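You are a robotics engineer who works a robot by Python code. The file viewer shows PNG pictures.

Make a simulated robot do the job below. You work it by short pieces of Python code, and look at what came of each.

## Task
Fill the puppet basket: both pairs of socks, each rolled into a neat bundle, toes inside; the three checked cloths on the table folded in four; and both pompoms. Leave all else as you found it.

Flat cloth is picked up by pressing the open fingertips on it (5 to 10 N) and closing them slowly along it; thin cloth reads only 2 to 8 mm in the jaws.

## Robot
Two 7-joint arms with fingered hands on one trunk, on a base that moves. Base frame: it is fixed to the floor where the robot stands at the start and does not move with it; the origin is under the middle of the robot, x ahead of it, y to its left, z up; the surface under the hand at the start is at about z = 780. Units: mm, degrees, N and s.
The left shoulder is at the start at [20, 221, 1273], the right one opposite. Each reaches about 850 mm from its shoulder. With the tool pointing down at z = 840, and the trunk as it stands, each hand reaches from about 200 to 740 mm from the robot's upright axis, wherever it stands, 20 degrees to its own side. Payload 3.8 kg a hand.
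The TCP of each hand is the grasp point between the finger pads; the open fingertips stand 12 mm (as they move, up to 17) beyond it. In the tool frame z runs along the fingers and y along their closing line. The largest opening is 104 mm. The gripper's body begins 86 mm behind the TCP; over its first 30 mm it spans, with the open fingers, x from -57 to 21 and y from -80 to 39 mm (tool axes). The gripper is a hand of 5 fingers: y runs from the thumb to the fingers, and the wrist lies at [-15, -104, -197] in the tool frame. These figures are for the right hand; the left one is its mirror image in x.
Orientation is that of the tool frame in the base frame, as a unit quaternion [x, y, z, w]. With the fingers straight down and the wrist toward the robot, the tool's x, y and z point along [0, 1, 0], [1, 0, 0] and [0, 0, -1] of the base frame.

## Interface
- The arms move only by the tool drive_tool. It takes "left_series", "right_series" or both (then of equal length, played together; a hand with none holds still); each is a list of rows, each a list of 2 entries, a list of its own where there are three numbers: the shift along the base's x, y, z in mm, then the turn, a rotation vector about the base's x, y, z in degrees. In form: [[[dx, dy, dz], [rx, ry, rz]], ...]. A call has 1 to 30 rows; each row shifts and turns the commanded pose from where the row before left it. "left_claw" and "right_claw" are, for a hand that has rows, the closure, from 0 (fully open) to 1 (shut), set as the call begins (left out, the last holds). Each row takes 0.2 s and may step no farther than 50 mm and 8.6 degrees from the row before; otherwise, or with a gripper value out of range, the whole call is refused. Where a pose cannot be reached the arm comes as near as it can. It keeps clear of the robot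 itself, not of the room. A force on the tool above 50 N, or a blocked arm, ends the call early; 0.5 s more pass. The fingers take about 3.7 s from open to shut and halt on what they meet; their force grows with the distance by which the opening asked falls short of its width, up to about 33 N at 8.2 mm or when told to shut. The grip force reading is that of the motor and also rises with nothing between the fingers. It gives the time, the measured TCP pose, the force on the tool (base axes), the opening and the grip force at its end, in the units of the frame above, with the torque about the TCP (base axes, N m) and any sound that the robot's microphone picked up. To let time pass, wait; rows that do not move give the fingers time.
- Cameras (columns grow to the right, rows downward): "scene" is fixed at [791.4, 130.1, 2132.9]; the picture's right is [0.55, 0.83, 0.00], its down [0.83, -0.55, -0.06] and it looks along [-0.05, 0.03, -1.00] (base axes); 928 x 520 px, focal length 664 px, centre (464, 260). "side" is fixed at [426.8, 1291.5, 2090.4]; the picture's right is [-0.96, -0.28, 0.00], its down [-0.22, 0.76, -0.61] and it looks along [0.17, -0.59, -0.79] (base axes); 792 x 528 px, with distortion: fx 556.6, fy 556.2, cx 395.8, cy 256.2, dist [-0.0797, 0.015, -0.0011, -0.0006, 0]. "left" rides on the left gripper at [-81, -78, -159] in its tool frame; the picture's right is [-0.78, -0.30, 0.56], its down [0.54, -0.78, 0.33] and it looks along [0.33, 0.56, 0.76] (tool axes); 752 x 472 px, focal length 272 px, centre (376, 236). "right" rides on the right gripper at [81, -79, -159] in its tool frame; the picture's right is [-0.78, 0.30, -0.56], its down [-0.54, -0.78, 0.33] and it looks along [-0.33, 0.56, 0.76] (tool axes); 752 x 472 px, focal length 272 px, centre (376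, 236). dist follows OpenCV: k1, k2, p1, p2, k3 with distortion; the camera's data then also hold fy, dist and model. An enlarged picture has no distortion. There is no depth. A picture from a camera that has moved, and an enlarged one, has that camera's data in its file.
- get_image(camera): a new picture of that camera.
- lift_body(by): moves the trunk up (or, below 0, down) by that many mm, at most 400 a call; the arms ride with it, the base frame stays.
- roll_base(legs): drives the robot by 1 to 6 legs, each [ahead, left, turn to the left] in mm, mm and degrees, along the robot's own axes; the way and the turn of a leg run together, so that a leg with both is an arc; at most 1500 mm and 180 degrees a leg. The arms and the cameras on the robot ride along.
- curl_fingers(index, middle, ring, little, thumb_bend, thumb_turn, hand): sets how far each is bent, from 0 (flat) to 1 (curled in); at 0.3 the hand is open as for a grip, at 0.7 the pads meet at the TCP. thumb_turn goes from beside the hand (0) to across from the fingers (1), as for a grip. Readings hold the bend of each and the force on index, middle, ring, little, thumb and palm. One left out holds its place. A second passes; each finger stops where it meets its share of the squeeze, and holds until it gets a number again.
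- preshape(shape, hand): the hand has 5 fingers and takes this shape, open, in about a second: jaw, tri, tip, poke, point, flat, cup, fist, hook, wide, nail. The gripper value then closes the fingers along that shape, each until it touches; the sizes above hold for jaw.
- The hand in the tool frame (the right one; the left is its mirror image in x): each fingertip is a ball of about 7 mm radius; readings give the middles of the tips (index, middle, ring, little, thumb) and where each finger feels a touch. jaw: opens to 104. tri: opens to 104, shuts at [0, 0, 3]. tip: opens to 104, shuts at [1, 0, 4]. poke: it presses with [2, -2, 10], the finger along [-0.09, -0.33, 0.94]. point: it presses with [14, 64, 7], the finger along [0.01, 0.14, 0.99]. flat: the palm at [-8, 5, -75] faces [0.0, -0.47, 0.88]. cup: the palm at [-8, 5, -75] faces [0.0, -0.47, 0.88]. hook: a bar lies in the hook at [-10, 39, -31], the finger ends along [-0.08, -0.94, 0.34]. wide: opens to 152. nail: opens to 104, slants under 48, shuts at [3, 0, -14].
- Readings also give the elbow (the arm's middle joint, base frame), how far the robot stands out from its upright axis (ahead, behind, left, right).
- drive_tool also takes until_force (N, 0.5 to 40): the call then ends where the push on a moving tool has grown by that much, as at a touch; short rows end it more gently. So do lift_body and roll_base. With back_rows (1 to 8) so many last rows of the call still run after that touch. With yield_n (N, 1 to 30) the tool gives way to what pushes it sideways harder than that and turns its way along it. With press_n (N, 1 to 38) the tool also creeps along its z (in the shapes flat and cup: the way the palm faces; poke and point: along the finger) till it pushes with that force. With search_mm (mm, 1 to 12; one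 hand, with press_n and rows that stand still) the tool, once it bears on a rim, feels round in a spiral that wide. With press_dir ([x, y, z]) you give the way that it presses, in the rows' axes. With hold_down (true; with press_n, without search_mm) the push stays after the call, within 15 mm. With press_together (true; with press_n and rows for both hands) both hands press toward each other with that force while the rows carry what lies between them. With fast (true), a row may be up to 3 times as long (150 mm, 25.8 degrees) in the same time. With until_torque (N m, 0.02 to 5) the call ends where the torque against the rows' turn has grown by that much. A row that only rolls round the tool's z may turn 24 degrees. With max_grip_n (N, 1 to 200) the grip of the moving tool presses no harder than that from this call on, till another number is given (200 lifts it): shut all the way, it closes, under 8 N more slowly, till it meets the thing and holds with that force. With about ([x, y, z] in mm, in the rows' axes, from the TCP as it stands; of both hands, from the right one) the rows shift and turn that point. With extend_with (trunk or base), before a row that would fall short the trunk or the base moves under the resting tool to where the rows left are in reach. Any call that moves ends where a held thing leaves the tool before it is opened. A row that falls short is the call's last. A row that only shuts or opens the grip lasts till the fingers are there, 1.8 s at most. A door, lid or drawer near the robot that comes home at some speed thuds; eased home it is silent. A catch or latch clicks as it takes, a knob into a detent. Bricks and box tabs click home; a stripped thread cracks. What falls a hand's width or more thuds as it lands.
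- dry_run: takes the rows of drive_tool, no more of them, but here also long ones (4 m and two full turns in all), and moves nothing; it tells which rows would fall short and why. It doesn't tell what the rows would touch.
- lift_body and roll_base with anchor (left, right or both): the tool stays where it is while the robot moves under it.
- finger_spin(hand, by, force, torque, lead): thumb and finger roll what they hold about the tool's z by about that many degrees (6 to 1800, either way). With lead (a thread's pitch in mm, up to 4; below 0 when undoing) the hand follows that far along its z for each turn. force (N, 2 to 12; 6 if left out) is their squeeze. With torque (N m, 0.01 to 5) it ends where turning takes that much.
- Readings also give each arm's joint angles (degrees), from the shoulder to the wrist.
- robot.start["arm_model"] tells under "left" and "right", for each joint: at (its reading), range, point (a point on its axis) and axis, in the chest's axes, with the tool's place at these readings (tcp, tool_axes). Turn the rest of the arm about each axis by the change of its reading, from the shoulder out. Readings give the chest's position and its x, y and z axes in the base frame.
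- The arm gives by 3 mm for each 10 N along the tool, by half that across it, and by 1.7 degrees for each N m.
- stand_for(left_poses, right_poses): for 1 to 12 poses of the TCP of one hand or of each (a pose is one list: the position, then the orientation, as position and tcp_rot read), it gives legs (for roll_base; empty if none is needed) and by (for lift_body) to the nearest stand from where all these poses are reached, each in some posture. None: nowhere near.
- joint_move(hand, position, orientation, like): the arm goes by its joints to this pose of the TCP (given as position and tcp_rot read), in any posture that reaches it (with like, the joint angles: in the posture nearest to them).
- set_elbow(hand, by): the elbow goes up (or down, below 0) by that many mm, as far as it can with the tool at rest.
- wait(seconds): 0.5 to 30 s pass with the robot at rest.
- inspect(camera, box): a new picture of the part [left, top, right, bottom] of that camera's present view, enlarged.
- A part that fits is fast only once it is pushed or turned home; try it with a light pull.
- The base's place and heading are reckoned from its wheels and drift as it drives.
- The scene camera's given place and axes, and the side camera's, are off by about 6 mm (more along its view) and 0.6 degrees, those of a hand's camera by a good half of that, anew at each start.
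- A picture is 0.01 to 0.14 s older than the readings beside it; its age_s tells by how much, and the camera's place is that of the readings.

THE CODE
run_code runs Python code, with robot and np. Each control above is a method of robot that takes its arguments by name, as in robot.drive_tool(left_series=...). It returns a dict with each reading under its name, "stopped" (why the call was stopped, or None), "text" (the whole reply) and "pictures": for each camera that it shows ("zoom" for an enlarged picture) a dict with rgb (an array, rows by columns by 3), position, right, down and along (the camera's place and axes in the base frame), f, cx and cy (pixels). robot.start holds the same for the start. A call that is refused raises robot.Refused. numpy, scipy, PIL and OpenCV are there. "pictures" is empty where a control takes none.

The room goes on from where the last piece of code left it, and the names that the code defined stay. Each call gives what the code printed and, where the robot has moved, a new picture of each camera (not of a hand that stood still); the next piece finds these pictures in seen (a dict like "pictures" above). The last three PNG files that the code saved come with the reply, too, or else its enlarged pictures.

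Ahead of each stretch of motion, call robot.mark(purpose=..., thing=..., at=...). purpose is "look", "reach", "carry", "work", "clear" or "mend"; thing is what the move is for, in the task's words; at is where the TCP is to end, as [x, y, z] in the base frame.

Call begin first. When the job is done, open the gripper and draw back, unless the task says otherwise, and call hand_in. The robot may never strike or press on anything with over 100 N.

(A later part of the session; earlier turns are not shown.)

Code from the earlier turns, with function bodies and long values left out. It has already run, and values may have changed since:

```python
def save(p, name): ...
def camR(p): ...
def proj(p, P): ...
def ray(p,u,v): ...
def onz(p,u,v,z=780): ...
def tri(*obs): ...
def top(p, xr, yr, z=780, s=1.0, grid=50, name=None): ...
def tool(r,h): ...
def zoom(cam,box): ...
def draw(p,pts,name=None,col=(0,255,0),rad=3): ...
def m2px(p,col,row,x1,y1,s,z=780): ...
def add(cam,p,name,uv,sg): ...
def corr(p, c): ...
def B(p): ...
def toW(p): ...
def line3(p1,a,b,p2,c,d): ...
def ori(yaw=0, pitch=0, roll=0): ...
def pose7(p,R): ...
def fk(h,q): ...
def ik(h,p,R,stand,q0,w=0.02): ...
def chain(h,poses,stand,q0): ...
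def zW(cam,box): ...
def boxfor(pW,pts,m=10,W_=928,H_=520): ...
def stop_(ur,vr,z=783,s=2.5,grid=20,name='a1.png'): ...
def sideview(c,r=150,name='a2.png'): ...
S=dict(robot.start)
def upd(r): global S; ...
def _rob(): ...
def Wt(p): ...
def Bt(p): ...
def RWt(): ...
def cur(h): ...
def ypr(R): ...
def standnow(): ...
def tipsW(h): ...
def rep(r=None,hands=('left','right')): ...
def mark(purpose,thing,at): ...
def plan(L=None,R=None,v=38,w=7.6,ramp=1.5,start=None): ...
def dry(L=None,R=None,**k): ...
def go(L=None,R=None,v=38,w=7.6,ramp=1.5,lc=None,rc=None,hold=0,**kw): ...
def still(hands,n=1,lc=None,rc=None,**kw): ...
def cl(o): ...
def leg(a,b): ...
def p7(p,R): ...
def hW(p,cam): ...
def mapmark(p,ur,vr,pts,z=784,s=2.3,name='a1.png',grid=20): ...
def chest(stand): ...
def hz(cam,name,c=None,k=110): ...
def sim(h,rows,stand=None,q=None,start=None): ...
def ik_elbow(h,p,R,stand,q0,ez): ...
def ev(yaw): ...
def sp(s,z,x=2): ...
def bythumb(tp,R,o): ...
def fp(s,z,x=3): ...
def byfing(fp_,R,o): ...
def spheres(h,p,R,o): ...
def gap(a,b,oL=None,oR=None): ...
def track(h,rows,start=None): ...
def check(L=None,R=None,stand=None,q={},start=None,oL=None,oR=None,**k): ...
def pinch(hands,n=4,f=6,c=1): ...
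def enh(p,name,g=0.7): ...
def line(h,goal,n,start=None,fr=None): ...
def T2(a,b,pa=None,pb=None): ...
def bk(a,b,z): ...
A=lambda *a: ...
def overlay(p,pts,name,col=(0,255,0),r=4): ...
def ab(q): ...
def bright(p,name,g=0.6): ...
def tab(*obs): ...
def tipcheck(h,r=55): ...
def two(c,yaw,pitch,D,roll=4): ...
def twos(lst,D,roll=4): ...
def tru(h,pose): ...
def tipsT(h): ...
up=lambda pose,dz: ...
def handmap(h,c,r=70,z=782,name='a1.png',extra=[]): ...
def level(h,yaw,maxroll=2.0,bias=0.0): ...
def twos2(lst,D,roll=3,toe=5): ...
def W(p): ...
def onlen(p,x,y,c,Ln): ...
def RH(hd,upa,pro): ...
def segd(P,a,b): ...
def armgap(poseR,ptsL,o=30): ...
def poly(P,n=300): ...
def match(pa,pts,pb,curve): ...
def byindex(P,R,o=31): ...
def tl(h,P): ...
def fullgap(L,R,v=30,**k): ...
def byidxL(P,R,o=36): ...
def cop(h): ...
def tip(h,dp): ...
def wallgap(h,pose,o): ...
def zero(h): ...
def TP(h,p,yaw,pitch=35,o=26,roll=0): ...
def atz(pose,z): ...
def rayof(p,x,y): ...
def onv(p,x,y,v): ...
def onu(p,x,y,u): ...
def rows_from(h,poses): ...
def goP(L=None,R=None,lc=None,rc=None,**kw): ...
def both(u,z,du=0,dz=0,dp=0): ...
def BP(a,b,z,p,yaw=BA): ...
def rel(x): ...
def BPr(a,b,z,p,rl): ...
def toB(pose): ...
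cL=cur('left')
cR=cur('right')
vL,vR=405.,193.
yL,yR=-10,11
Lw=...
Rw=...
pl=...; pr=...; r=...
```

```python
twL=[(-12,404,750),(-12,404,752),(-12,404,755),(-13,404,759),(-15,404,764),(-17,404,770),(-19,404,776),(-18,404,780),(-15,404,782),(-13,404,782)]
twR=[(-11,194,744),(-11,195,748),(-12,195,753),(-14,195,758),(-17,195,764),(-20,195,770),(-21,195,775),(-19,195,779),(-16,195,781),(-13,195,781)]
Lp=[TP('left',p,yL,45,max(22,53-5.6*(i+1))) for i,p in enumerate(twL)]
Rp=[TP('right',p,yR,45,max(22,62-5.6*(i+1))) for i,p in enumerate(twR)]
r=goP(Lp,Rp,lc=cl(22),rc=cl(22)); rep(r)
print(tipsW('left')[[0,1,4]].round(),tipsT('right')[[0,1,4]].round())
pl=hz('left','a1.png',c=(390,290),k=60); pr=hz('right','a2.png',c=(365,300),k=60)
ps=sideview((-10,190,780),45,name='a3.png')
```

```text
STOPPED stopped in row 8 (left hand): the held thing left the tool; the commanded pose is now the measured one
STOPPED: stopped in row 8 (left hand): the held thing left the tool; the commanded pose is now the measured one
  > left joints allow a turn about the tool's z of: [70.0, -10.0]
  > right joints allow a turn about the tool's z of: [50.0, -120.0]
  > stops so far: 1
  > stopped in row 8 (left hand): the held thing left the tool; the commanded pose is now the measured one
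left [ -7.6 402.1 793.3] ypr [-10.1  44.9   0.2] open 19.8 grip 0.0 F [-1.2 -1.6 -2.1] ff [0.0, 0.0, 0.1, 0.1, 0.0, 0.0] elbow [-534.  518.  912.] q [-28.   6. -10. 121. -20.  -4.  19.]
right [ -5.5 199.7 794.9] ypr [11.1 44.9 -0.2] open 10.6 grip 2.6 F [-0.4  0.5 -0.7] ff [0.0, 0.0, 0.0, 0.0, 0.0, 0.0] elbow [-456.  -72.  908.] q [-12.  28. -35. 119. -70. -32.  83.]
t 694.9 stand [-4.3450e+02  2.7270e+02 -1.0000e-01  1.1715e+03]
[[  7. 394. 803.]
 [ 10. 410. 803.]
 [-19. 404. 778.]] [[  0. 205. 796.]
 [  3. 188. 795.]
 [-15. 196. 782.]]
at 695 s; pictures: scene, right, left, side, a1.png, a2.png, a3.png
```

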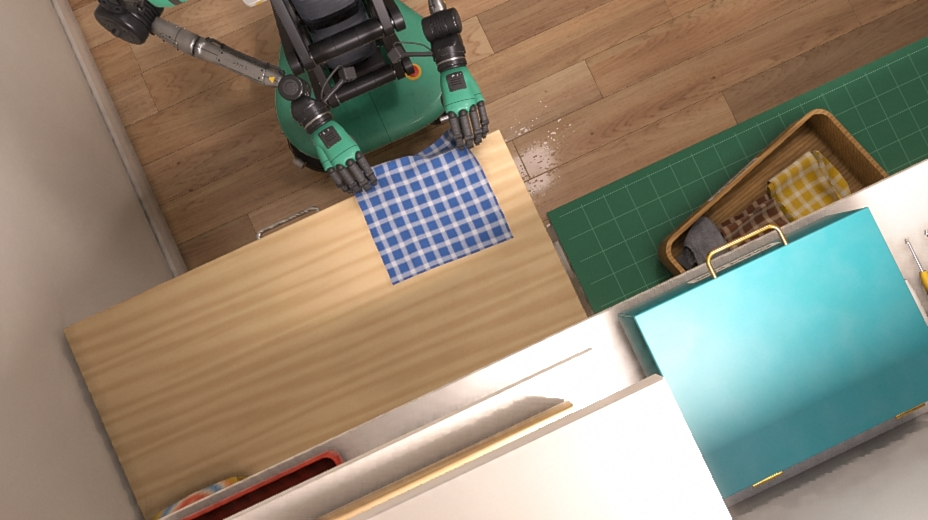

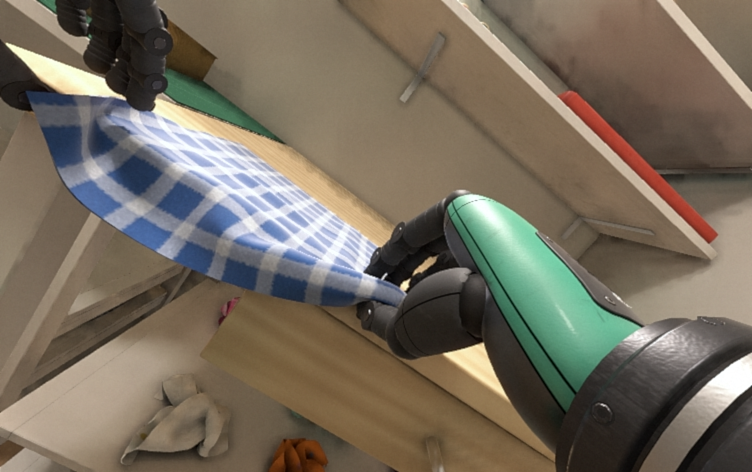

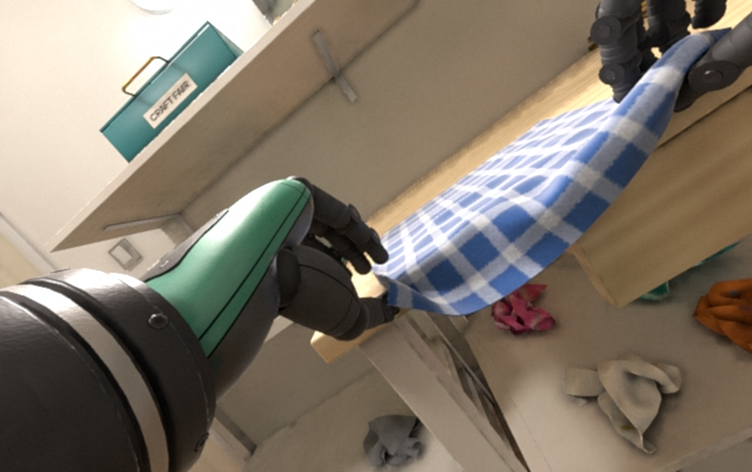

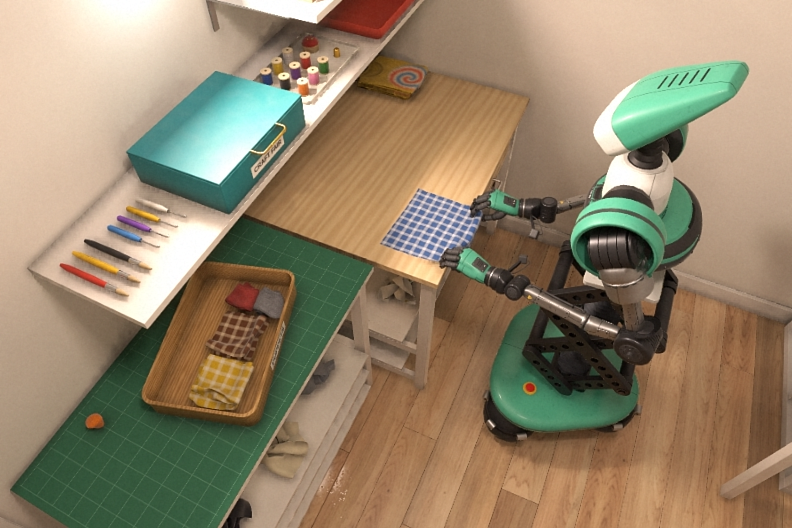

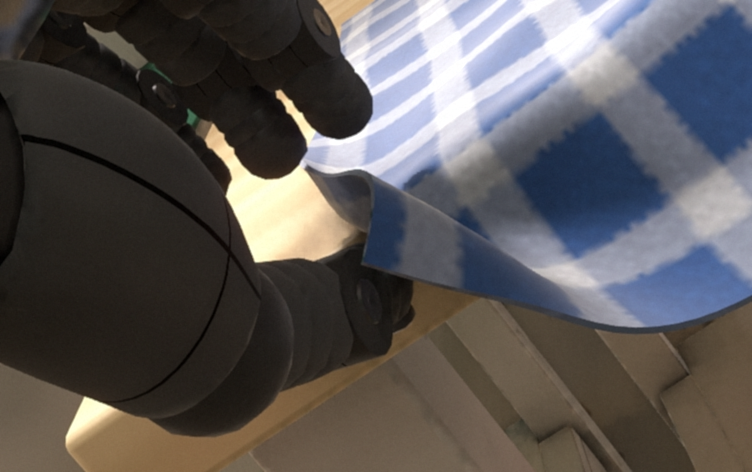

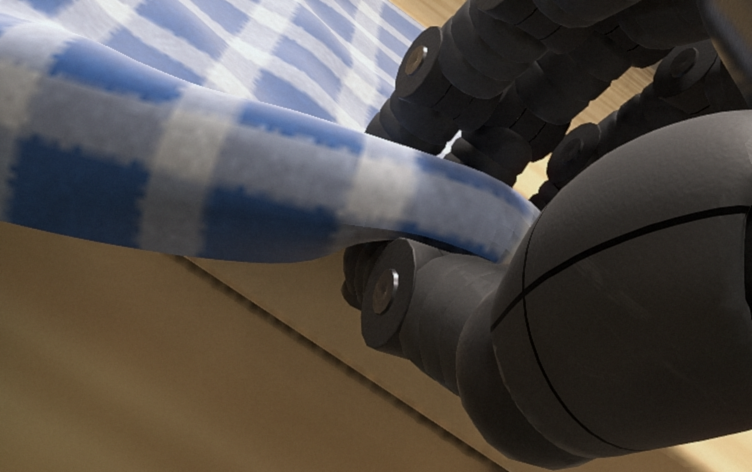

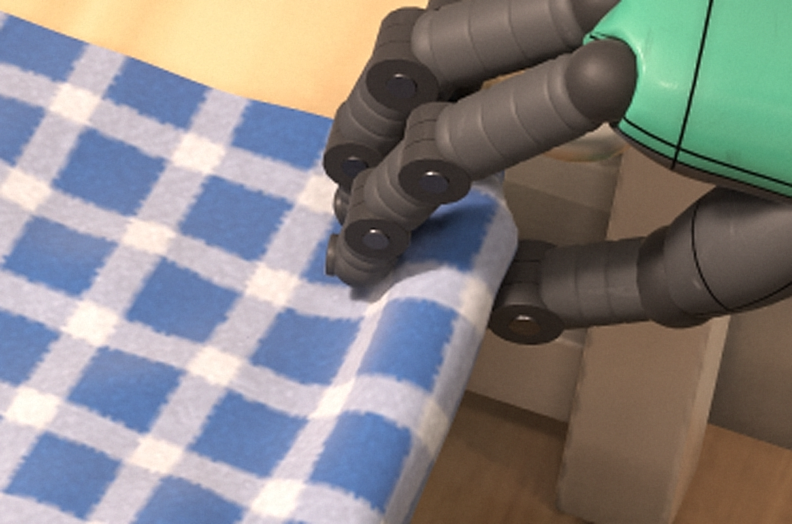

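```python
stop_((-70,260),(120,460),z=784,s=2.8,grid=20,name='a1.png')
ps2=sideview((-15,405,780),45,name='a2.png')
pl2=hz('left','a3.png',c=(660,75),k=57)
print(S['right_opening'],S['right_gripper_force'],S['right_bend'],S['left_bend'])
```

```text
10.6 2.6 [0.69, 0.68, 0.7, 0.7, 0.66, 1.0] [0.62, 0.62, 0.61, 0.62, 0.62, 1.0]
at 695 s; pictures: a1.png, a2.png, a3.png
```

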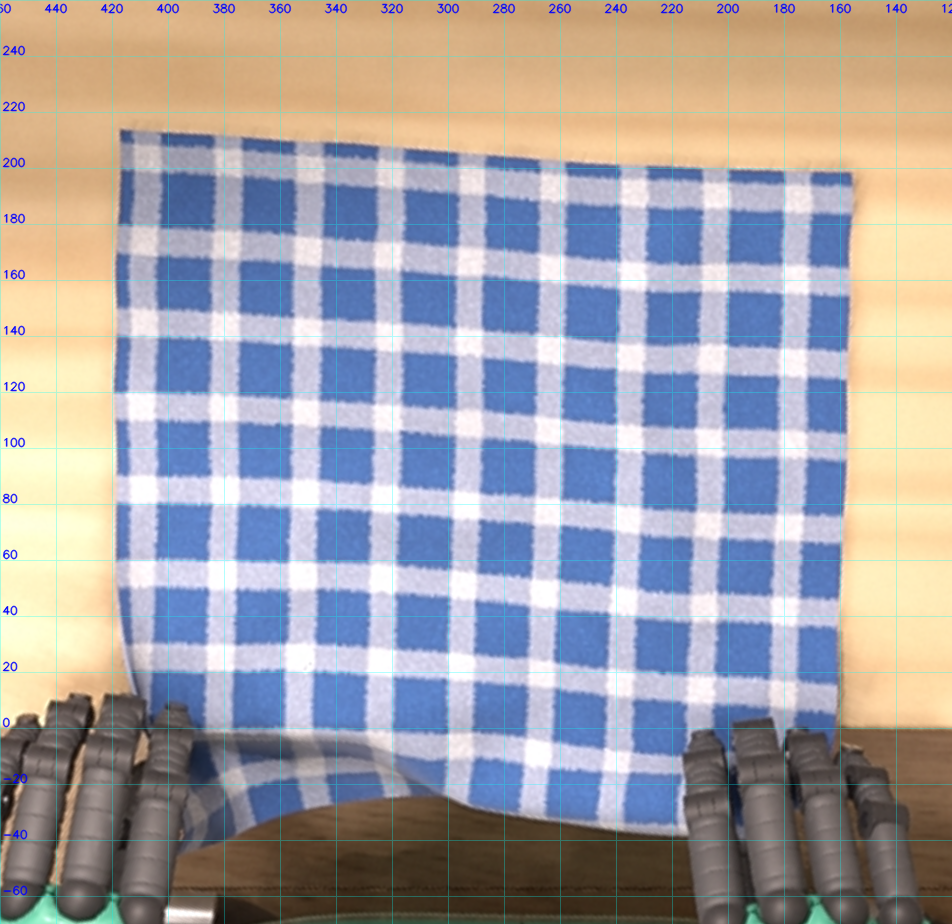

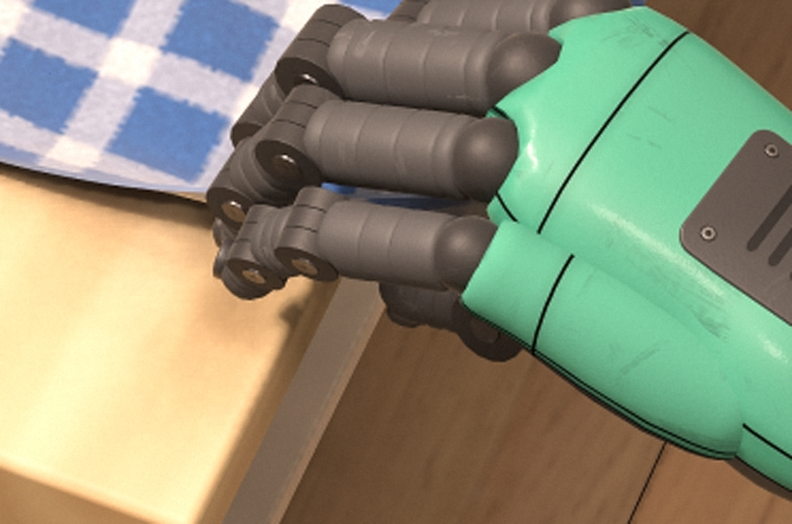

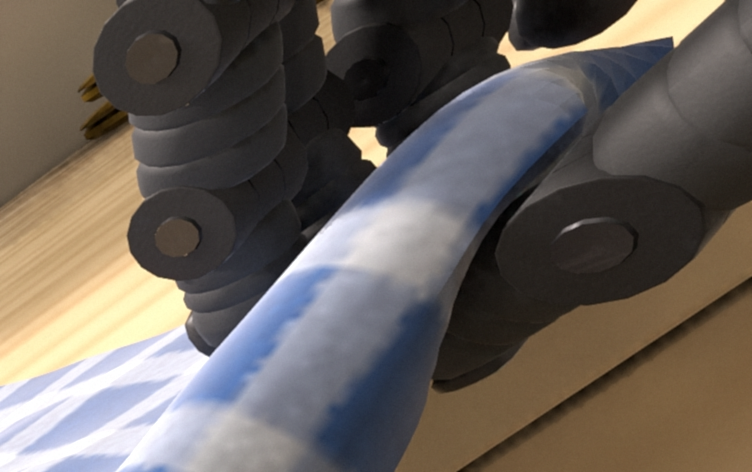

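```python
Rl=ori(yL,45,0)
def FP(h,p,yaw,o,pitch=45):   # pose by the middle of index and middle tips (on the closing line)
    Rr=ori(yaw,pitch,0); y=Rr.apply([0,1,0]); th=np.array(p,float)-y*(o+14.)
    return tru(h,bythumb(th,Rr,o))
fl=[(11,400,806),(12,399,808),(13,398,808),(14,397,806),(15,395,803),(15,394,800),(16,393,797),(16,393,794),(16,393,792)]
Lp=[FP('left',p,yL,min(62,20+5.6*(i+1))) for i,p in enumerate(fl)]
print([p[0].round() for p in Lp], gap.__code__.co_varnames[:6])
print(check(L=[Lp[-1]],oL=62,oR=11))
mark('mend','blue checked cloth',Lp[-1][0])
r=goP(L=Lp,lc=cl(62)); rep(r,['left'])
r=still(['left'],5,press_n=7,press_dir=[0,0,-1],hold_down=True); rep(r)
print(tipsW('left')[[0,1,4]].round())
stop_((-70,260),(120,460),z=784,s=2.8,grid=20,name='a1.png')
pr=hz('right','a2.png',c=(365,300),k=60)
```

```text
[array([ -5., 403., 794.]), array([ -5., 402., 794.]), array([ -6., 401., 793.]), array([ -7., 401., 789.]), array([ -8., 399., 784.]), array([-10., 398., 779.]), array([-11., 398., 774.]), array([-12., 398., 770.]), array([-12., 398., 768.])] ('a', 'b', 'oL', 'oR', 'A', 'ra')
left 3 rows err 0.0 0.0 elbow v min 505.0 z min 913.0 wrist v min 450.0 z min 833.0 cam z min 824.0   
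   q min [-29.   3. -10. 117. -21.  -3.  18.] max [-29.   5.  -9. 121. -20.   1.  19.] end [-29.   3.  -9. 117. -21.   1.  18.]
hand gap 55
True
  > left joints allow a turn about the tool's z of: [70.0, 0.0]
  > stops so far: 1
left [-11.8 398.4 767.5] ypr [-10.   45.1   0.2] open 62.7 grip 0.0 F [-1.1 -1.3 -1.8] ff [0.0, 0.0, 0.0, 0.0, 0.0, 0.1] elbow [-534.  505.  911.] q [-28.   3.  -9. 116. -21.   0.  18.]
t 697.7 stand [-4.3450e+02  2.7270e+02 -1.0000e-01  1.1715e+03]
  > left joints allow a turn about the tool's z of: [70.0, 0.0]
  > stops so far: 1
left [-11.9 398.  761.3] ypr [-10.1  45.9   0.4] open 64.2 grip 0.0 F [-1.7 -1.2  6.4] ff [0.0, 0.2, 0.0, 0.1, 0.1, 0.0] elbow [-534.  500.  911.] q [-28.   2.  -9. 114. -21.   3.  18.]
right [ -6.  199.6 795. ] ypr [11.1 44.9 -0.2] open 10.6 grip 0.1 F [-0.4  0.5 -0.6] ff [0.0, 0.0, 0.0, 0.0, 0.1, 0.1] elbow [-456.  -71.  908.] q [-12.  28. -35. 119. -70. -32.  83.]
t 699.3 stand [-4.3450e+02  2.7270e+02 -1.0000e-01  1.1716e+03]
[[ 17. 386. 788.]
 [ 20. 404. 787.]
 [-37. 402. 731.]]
at 699 s; pictures: scene, left, side, a1.png, a2.png
```

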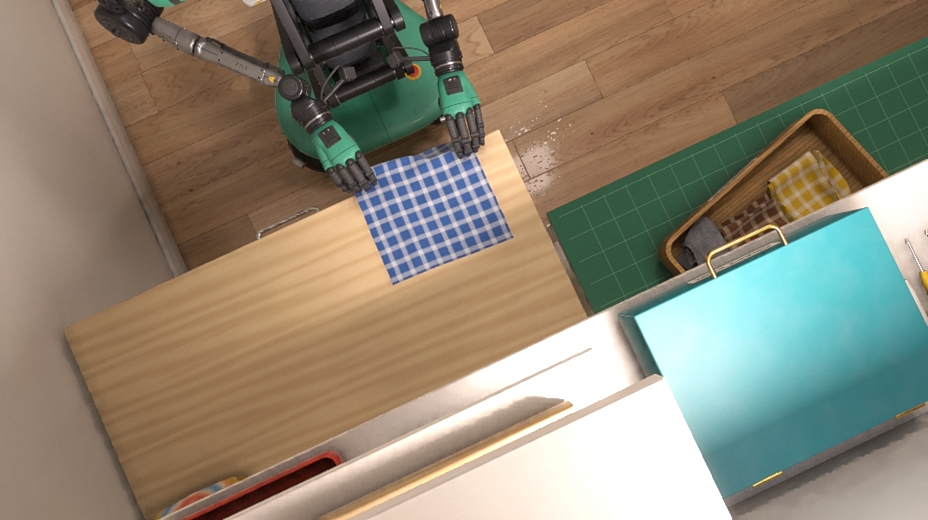

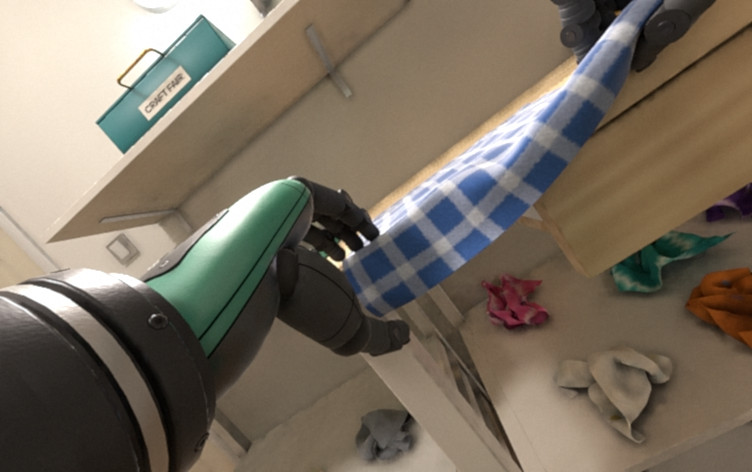

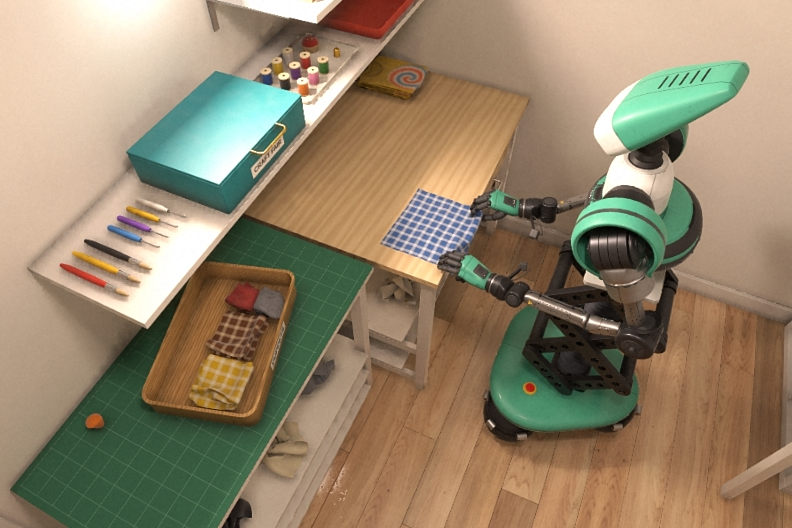

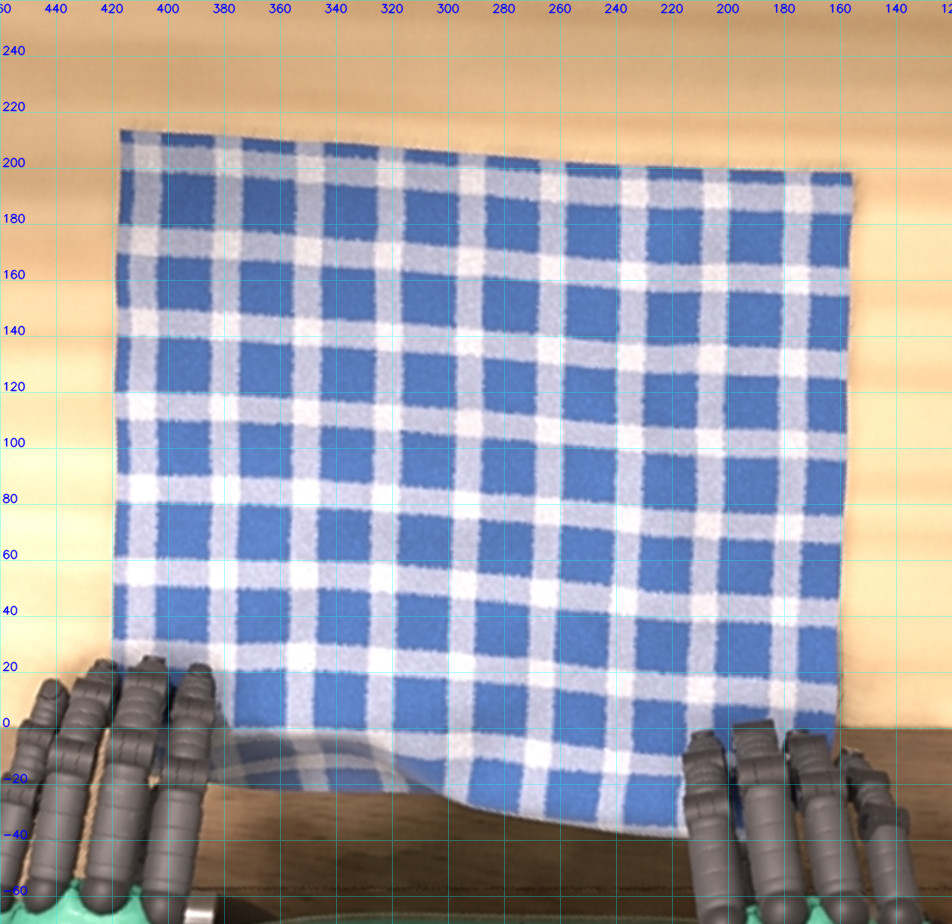

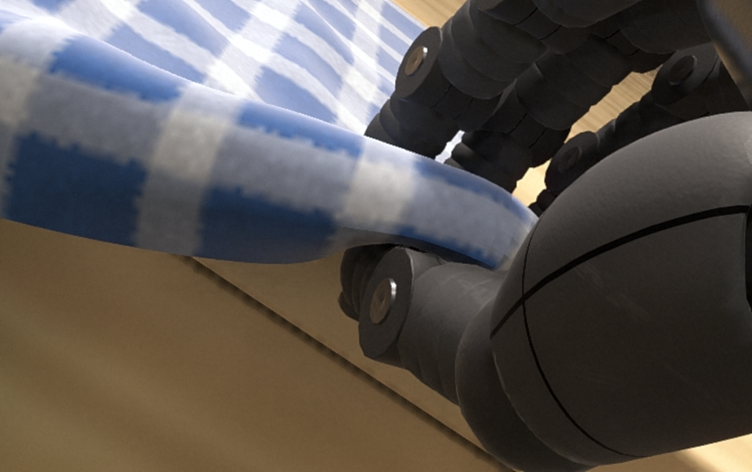

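```python
c=cur('right')
mark('work','blue checked cloth',c[0]+[-14,-4,3])
r=go(R=[(c[0]+[-14,-4,3],c[1])],v=5,rc=cl(17)); rep(r)
print(tipsT('right')[[0,1,4]].round())
stop_((-70,100),(120,300),z=790,s=4.5,grid=20,name='a1.png')
pr=hz('right','a2.png',c=(365,300),k=60)
ps=sideview((-15,190,785),45,name='a3.png')
```

```text
> right joints allow a turn about the tool's z of: [50.0, -310.0]
  > stops so far: 1
left [-11.4 398.1 762.9] ypr [-10.1  46.1   0.2] open 63.5 grip 0.0 F [-0.6 -1.   8.5] ff [0.3, 0.1, 0.1, 0.0, 0.0, 0.1] elbow [-534.  500.  910.] q [-28.   2.  -9. 115. -21.   3.  18.]
right [-20.1 196.  797.9] ypr [11.1 44.9 -0.2] open 16.3 grip 0.1 F [-0.1  0.3 -0.7] ff [0.0, 0.0, 0.0, 0.0, 0.1, 0.0] elbow [-468.  -76.  914.] q [-15.  29. -35. 121. -71. -32.  84.]
t 701.1 stand [-4.3450e+02  2.7270e+02 -1.0000e-01  1.1716e+03]
[[-11. 201. 803.]
 [ -8. 185. 803.]
 [-33. 192. 781.]]
at 701 s; pictures: scene, right, side, a1.png, a2.png, a3.png
```

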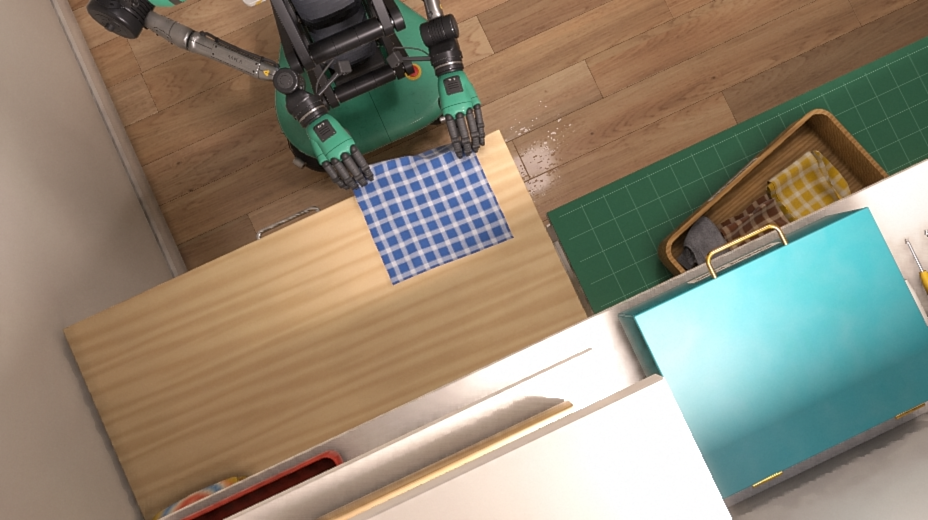

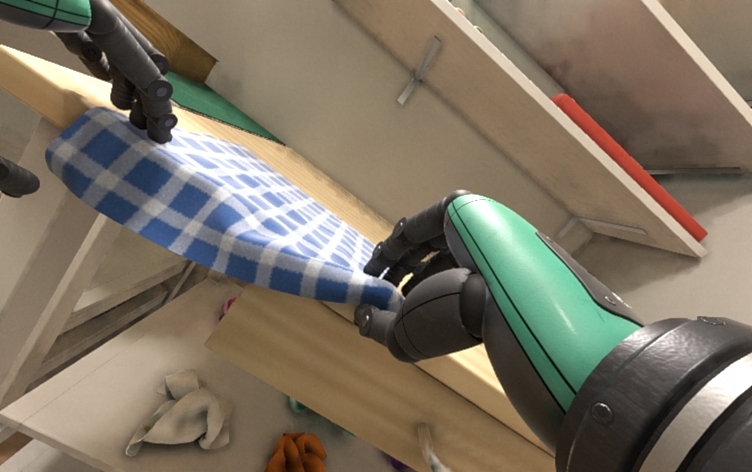

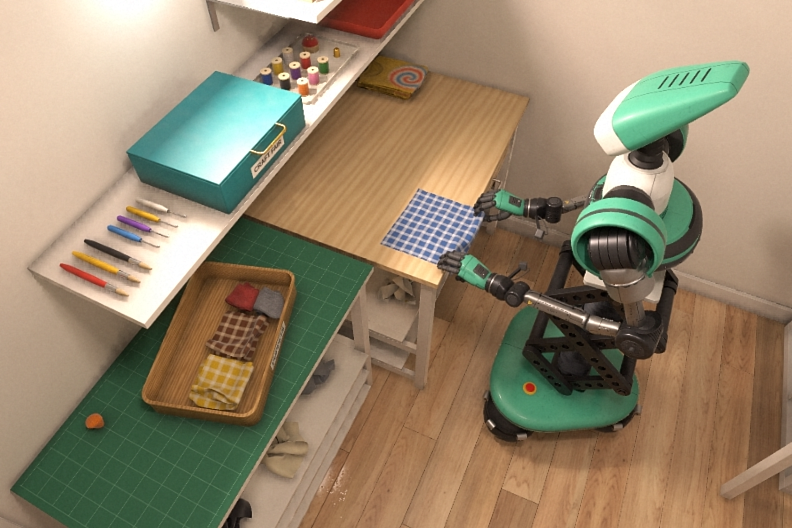

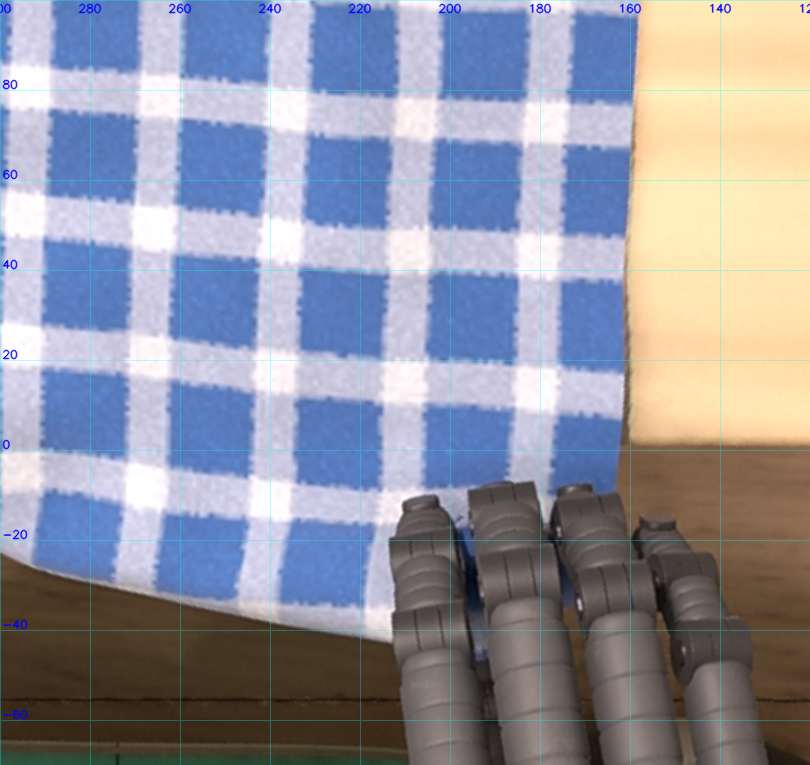

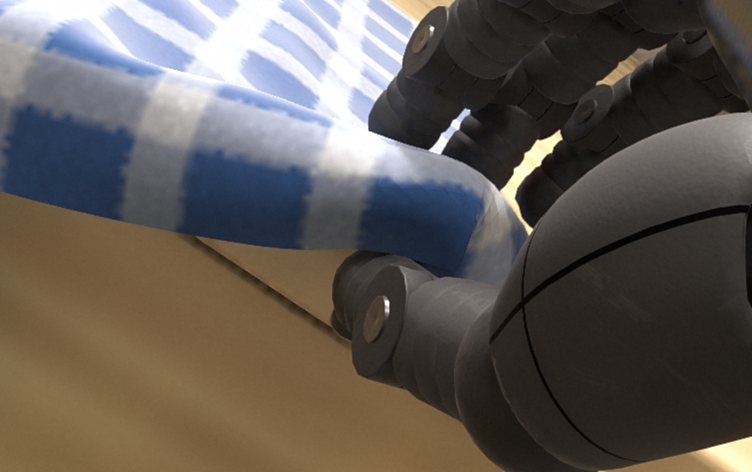

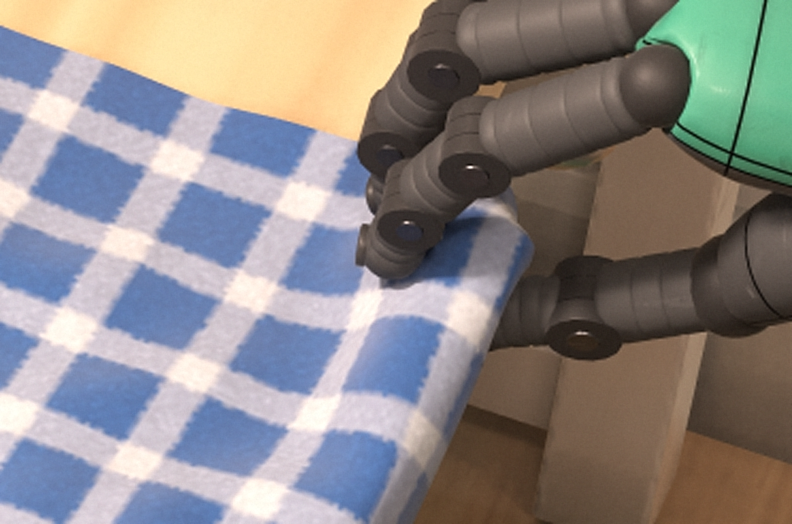

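```python
Rp=[TP('right',p,11,45,o) for p,o in [((-37,191,782),16),((-39,190,784),11),((-39,190,786),6),((-39,190,788),1),((-39,190,788),0),((-39,190,788),0),((-39,190,788),0)]]
r=goP(R=Rp,rc=1.0,max_grip_n=3); rep(r)
print(tipsT('right')[[0,1,4]].round())
pr=hz('right','a2.png',c=(365,290),k=60)
ps=sideview((-25,190,790),45,name='a3.png')
```

```text
> right joints allow a turn about the tool's z of: [50.0, -310.0]
  > stops so far: 1
left [-11.9 398.  762.8] ypr [-10.1  45.9   0.4] open 61.9 grip 0.1 F [-0.7 -1.2  5.7] ff [0.1, 0.1, 0.0, 0.0, 0.0, 0.0] elbow [-534.  501.  911.] q [-28.   2.  -9. 115. -21.   3.  18.]
right [-32.8 192.9 799.1] ypr [11.1 45.  -0.1] open 0.0 grip 3.6 F [ 0.1  0.5 -0.2] ff [0.0, 0.0, 0.0, 0.0, 0.1, 0.0] elbow [-478.  -82.  920.] q [-18.  30. -35. 123. -74. -32.  86.]
t 702.6 stand [-4.3450e+02  2.7270e+02 -1.0000e-01  1.1716e+03]
[[-31. 197. 796.]
 [-28. 180. 795.]
 [-39. 190. 785.]]
at 703 s; pictures: scene, right, side, a2.png, a3.png
```

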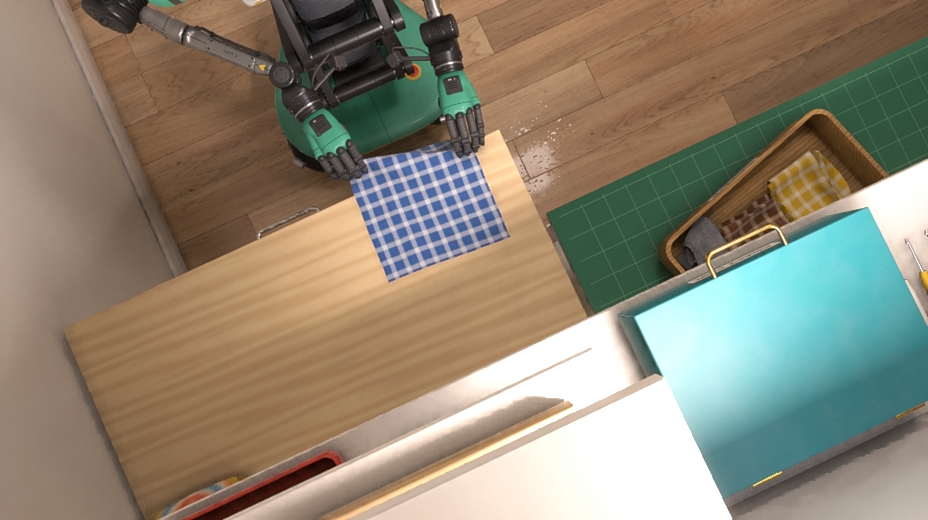

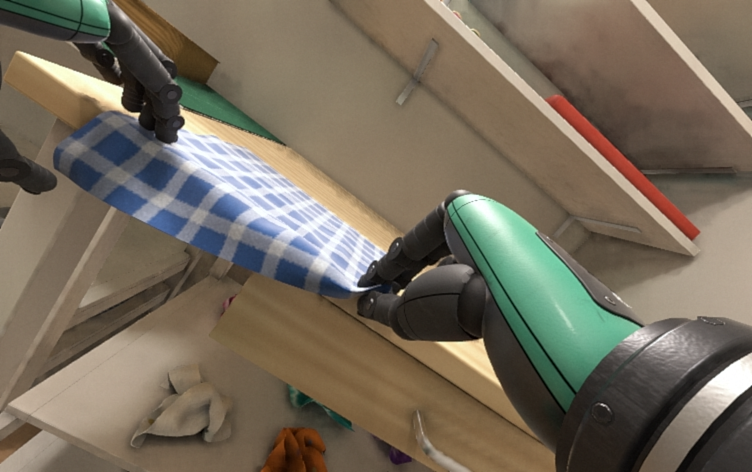

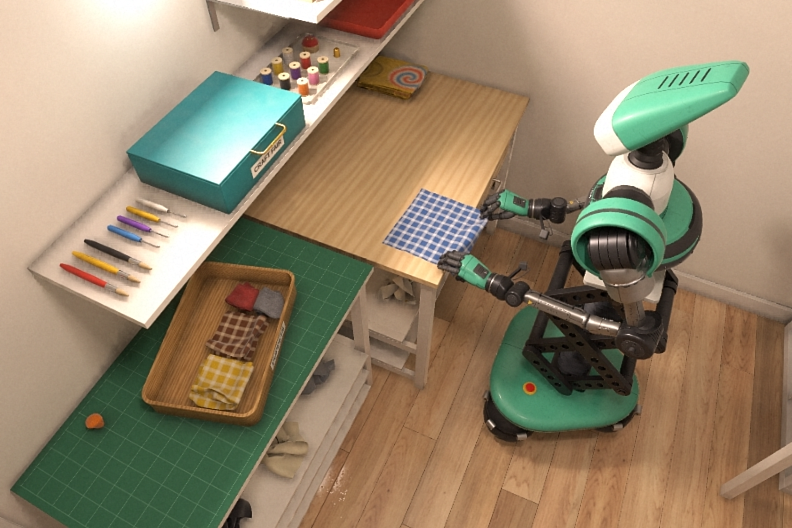

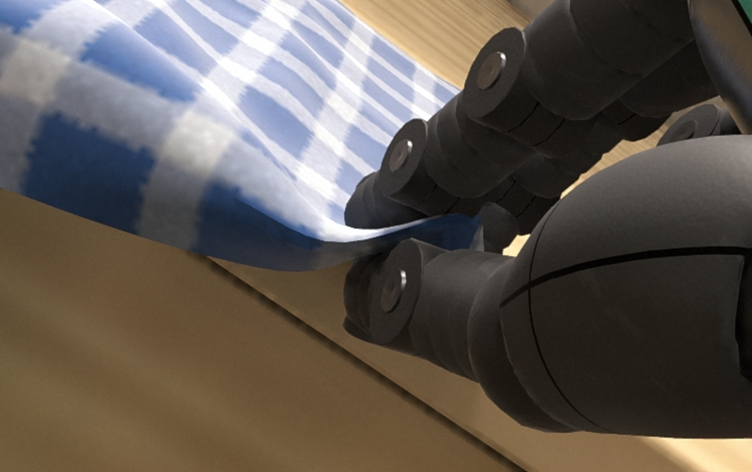

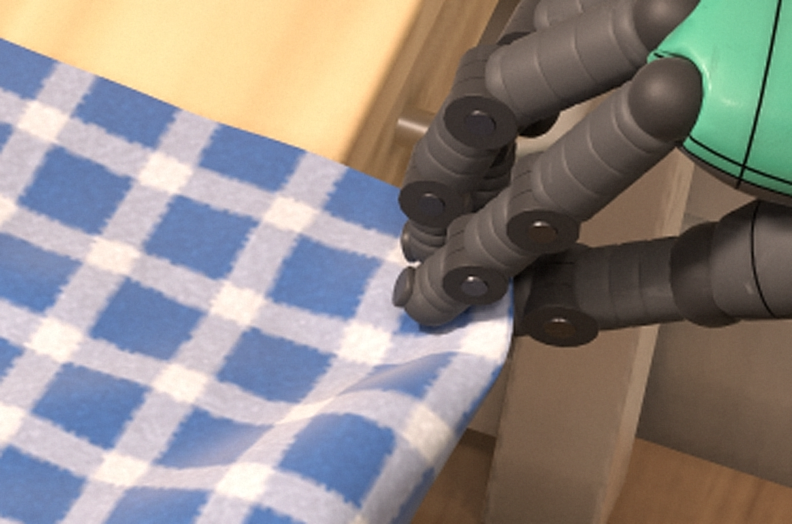

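```python
c=cur('right')
mark('work','blue checked cloth',c[0]+[-22,-30,0])
r=go(R=[(c[0]+[-8,-16,0],c[1])],v=4); rep(r)
pr=hz('right','a2.png',c=(365,290),k=60)
ps=sideview((-30,180,790),45,name='a3.png')
stop_((-70,260),(120,460),z=784,s=2.8,grid=20,name='a1.png')
```

```text
> right joints allow a turn about the tool's z of: [50.0, -310.0]
  > stops so far: 1
left [-11.8 397.8 762.7] ypr [-10.4  45.9   0.5] open 61.9 grip 0.0 F [-2.3 -2.9  6.4] ff [0.0, 0.0, 0.0, 0.1, 0.0, 0.1] elbow [-534.  501.  910.] q [-28.   2.  -9. 115. -21.   3.  18.]
right [-41.  177.3 799.4] ypr [11.1 45.  -0.1] open 0.0 grip 3.1 F [ 0.2  2.2 -0.3] ff [0.0, 0.1, 0.0, 0.0, 0.0, 0.0] elbow [-486.  -94.  931.] q [-20.  33. -32. 124. -75. -32.  89.]
t 704.4 stand [-4.3440e+02  2.7270e+02 -1.0000e-01  1.1716e+03]
at 705 s; pictures: scene, right, side, a2.png, a3.png, a1.png
```

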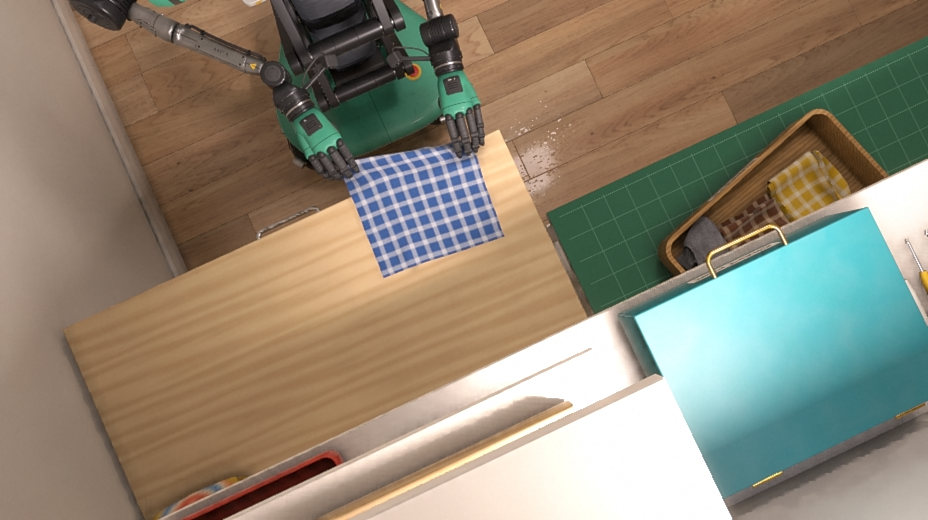

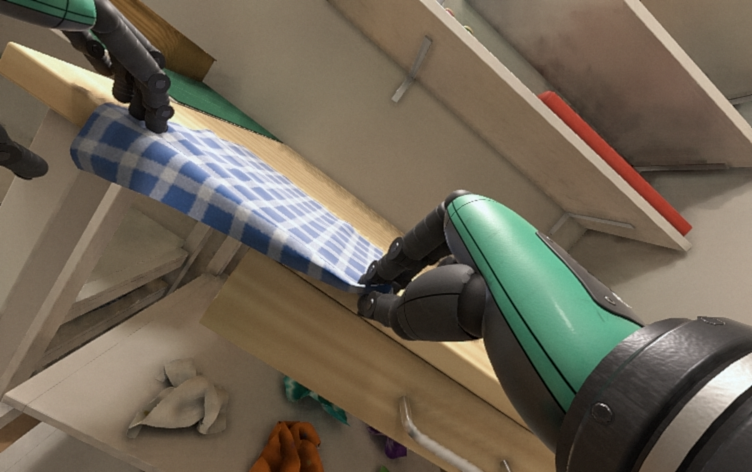

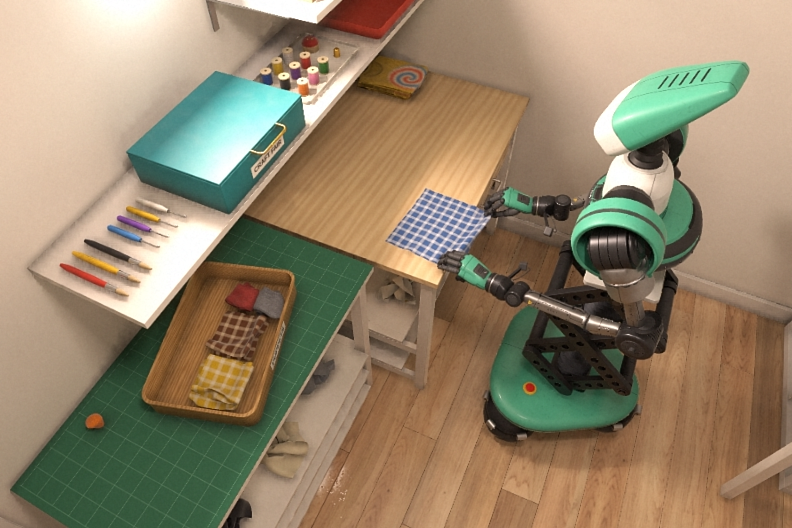

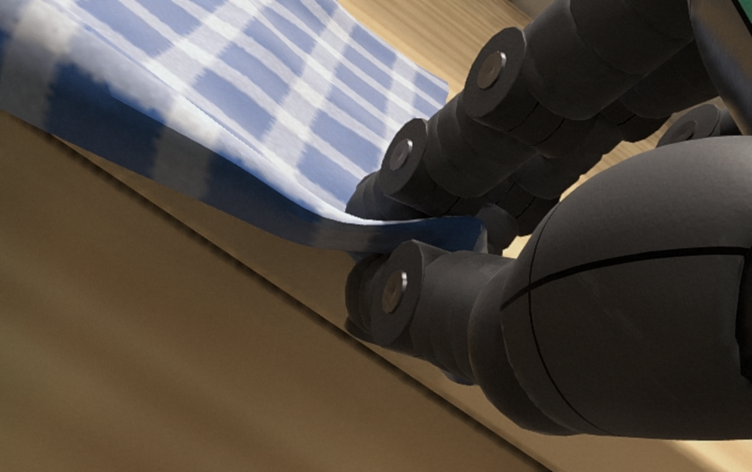

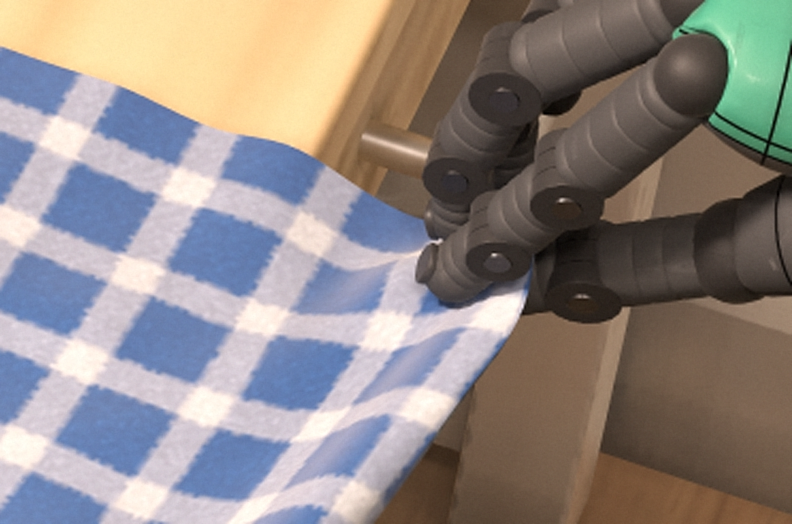

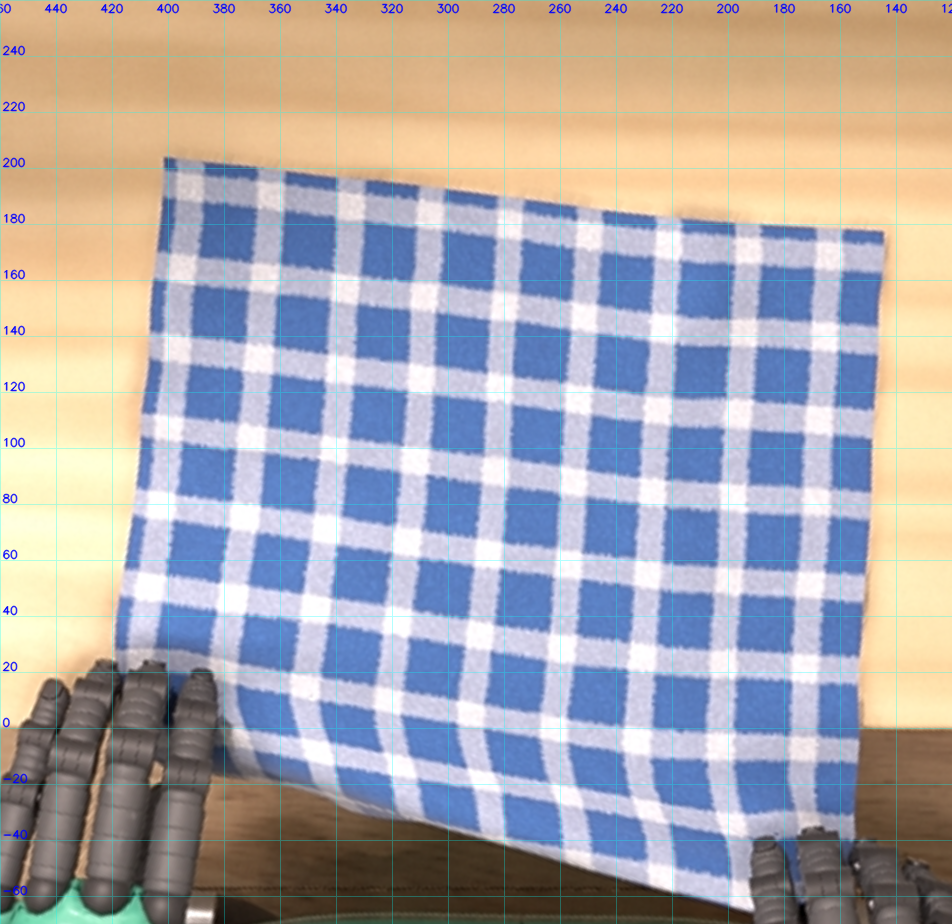

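```python
c=cur('right')
r=go(R=[(c[0]+[-3,-15,0],c[1])],v=4); rep(r)
pr=hz('right','a2.png',c=(365,290),k=60)
ps=sideview((-35,170,790),45,name='a3.png')
stop_((-90,240),(100,460),z=784,s=2.8,grid=20,name='a1.png')
```

```text
> right joints allow a turn about the tool's z of: [60.0, -70.0]
  > stops so far: 1
left [-11.9 396.3 762.4] ypr [-10.6  45.9   0.6] open 62.3 grip 0.0 F [-2.3 -5.9  6. ] ff [0.2, 0.1, 0.1, 0.0, 0.1, 0.1] elbow [-534.  501.  910.] q [-28.   2.  -9. 115. -21.   3.  18.]
right [-43.8 164.  799.3] ypr [11.  45.   0.1] open 0.0 grip 2.9 F [ 1.7  7.2 -0.5] ff [0.0, 0.0, 0.0, 0.0, 0.1, 0.0] elbow [-490. -105.  939.] q [-22.  35. -30. 125. -76. -31.  92.]
t 706.4 stand [-4.3450e+02  2.7270e+02 -1.0000e-01  1.1716e+03]
at 706 s; pictures: scene, right, side, a2.png, a3.png, a1.png
```

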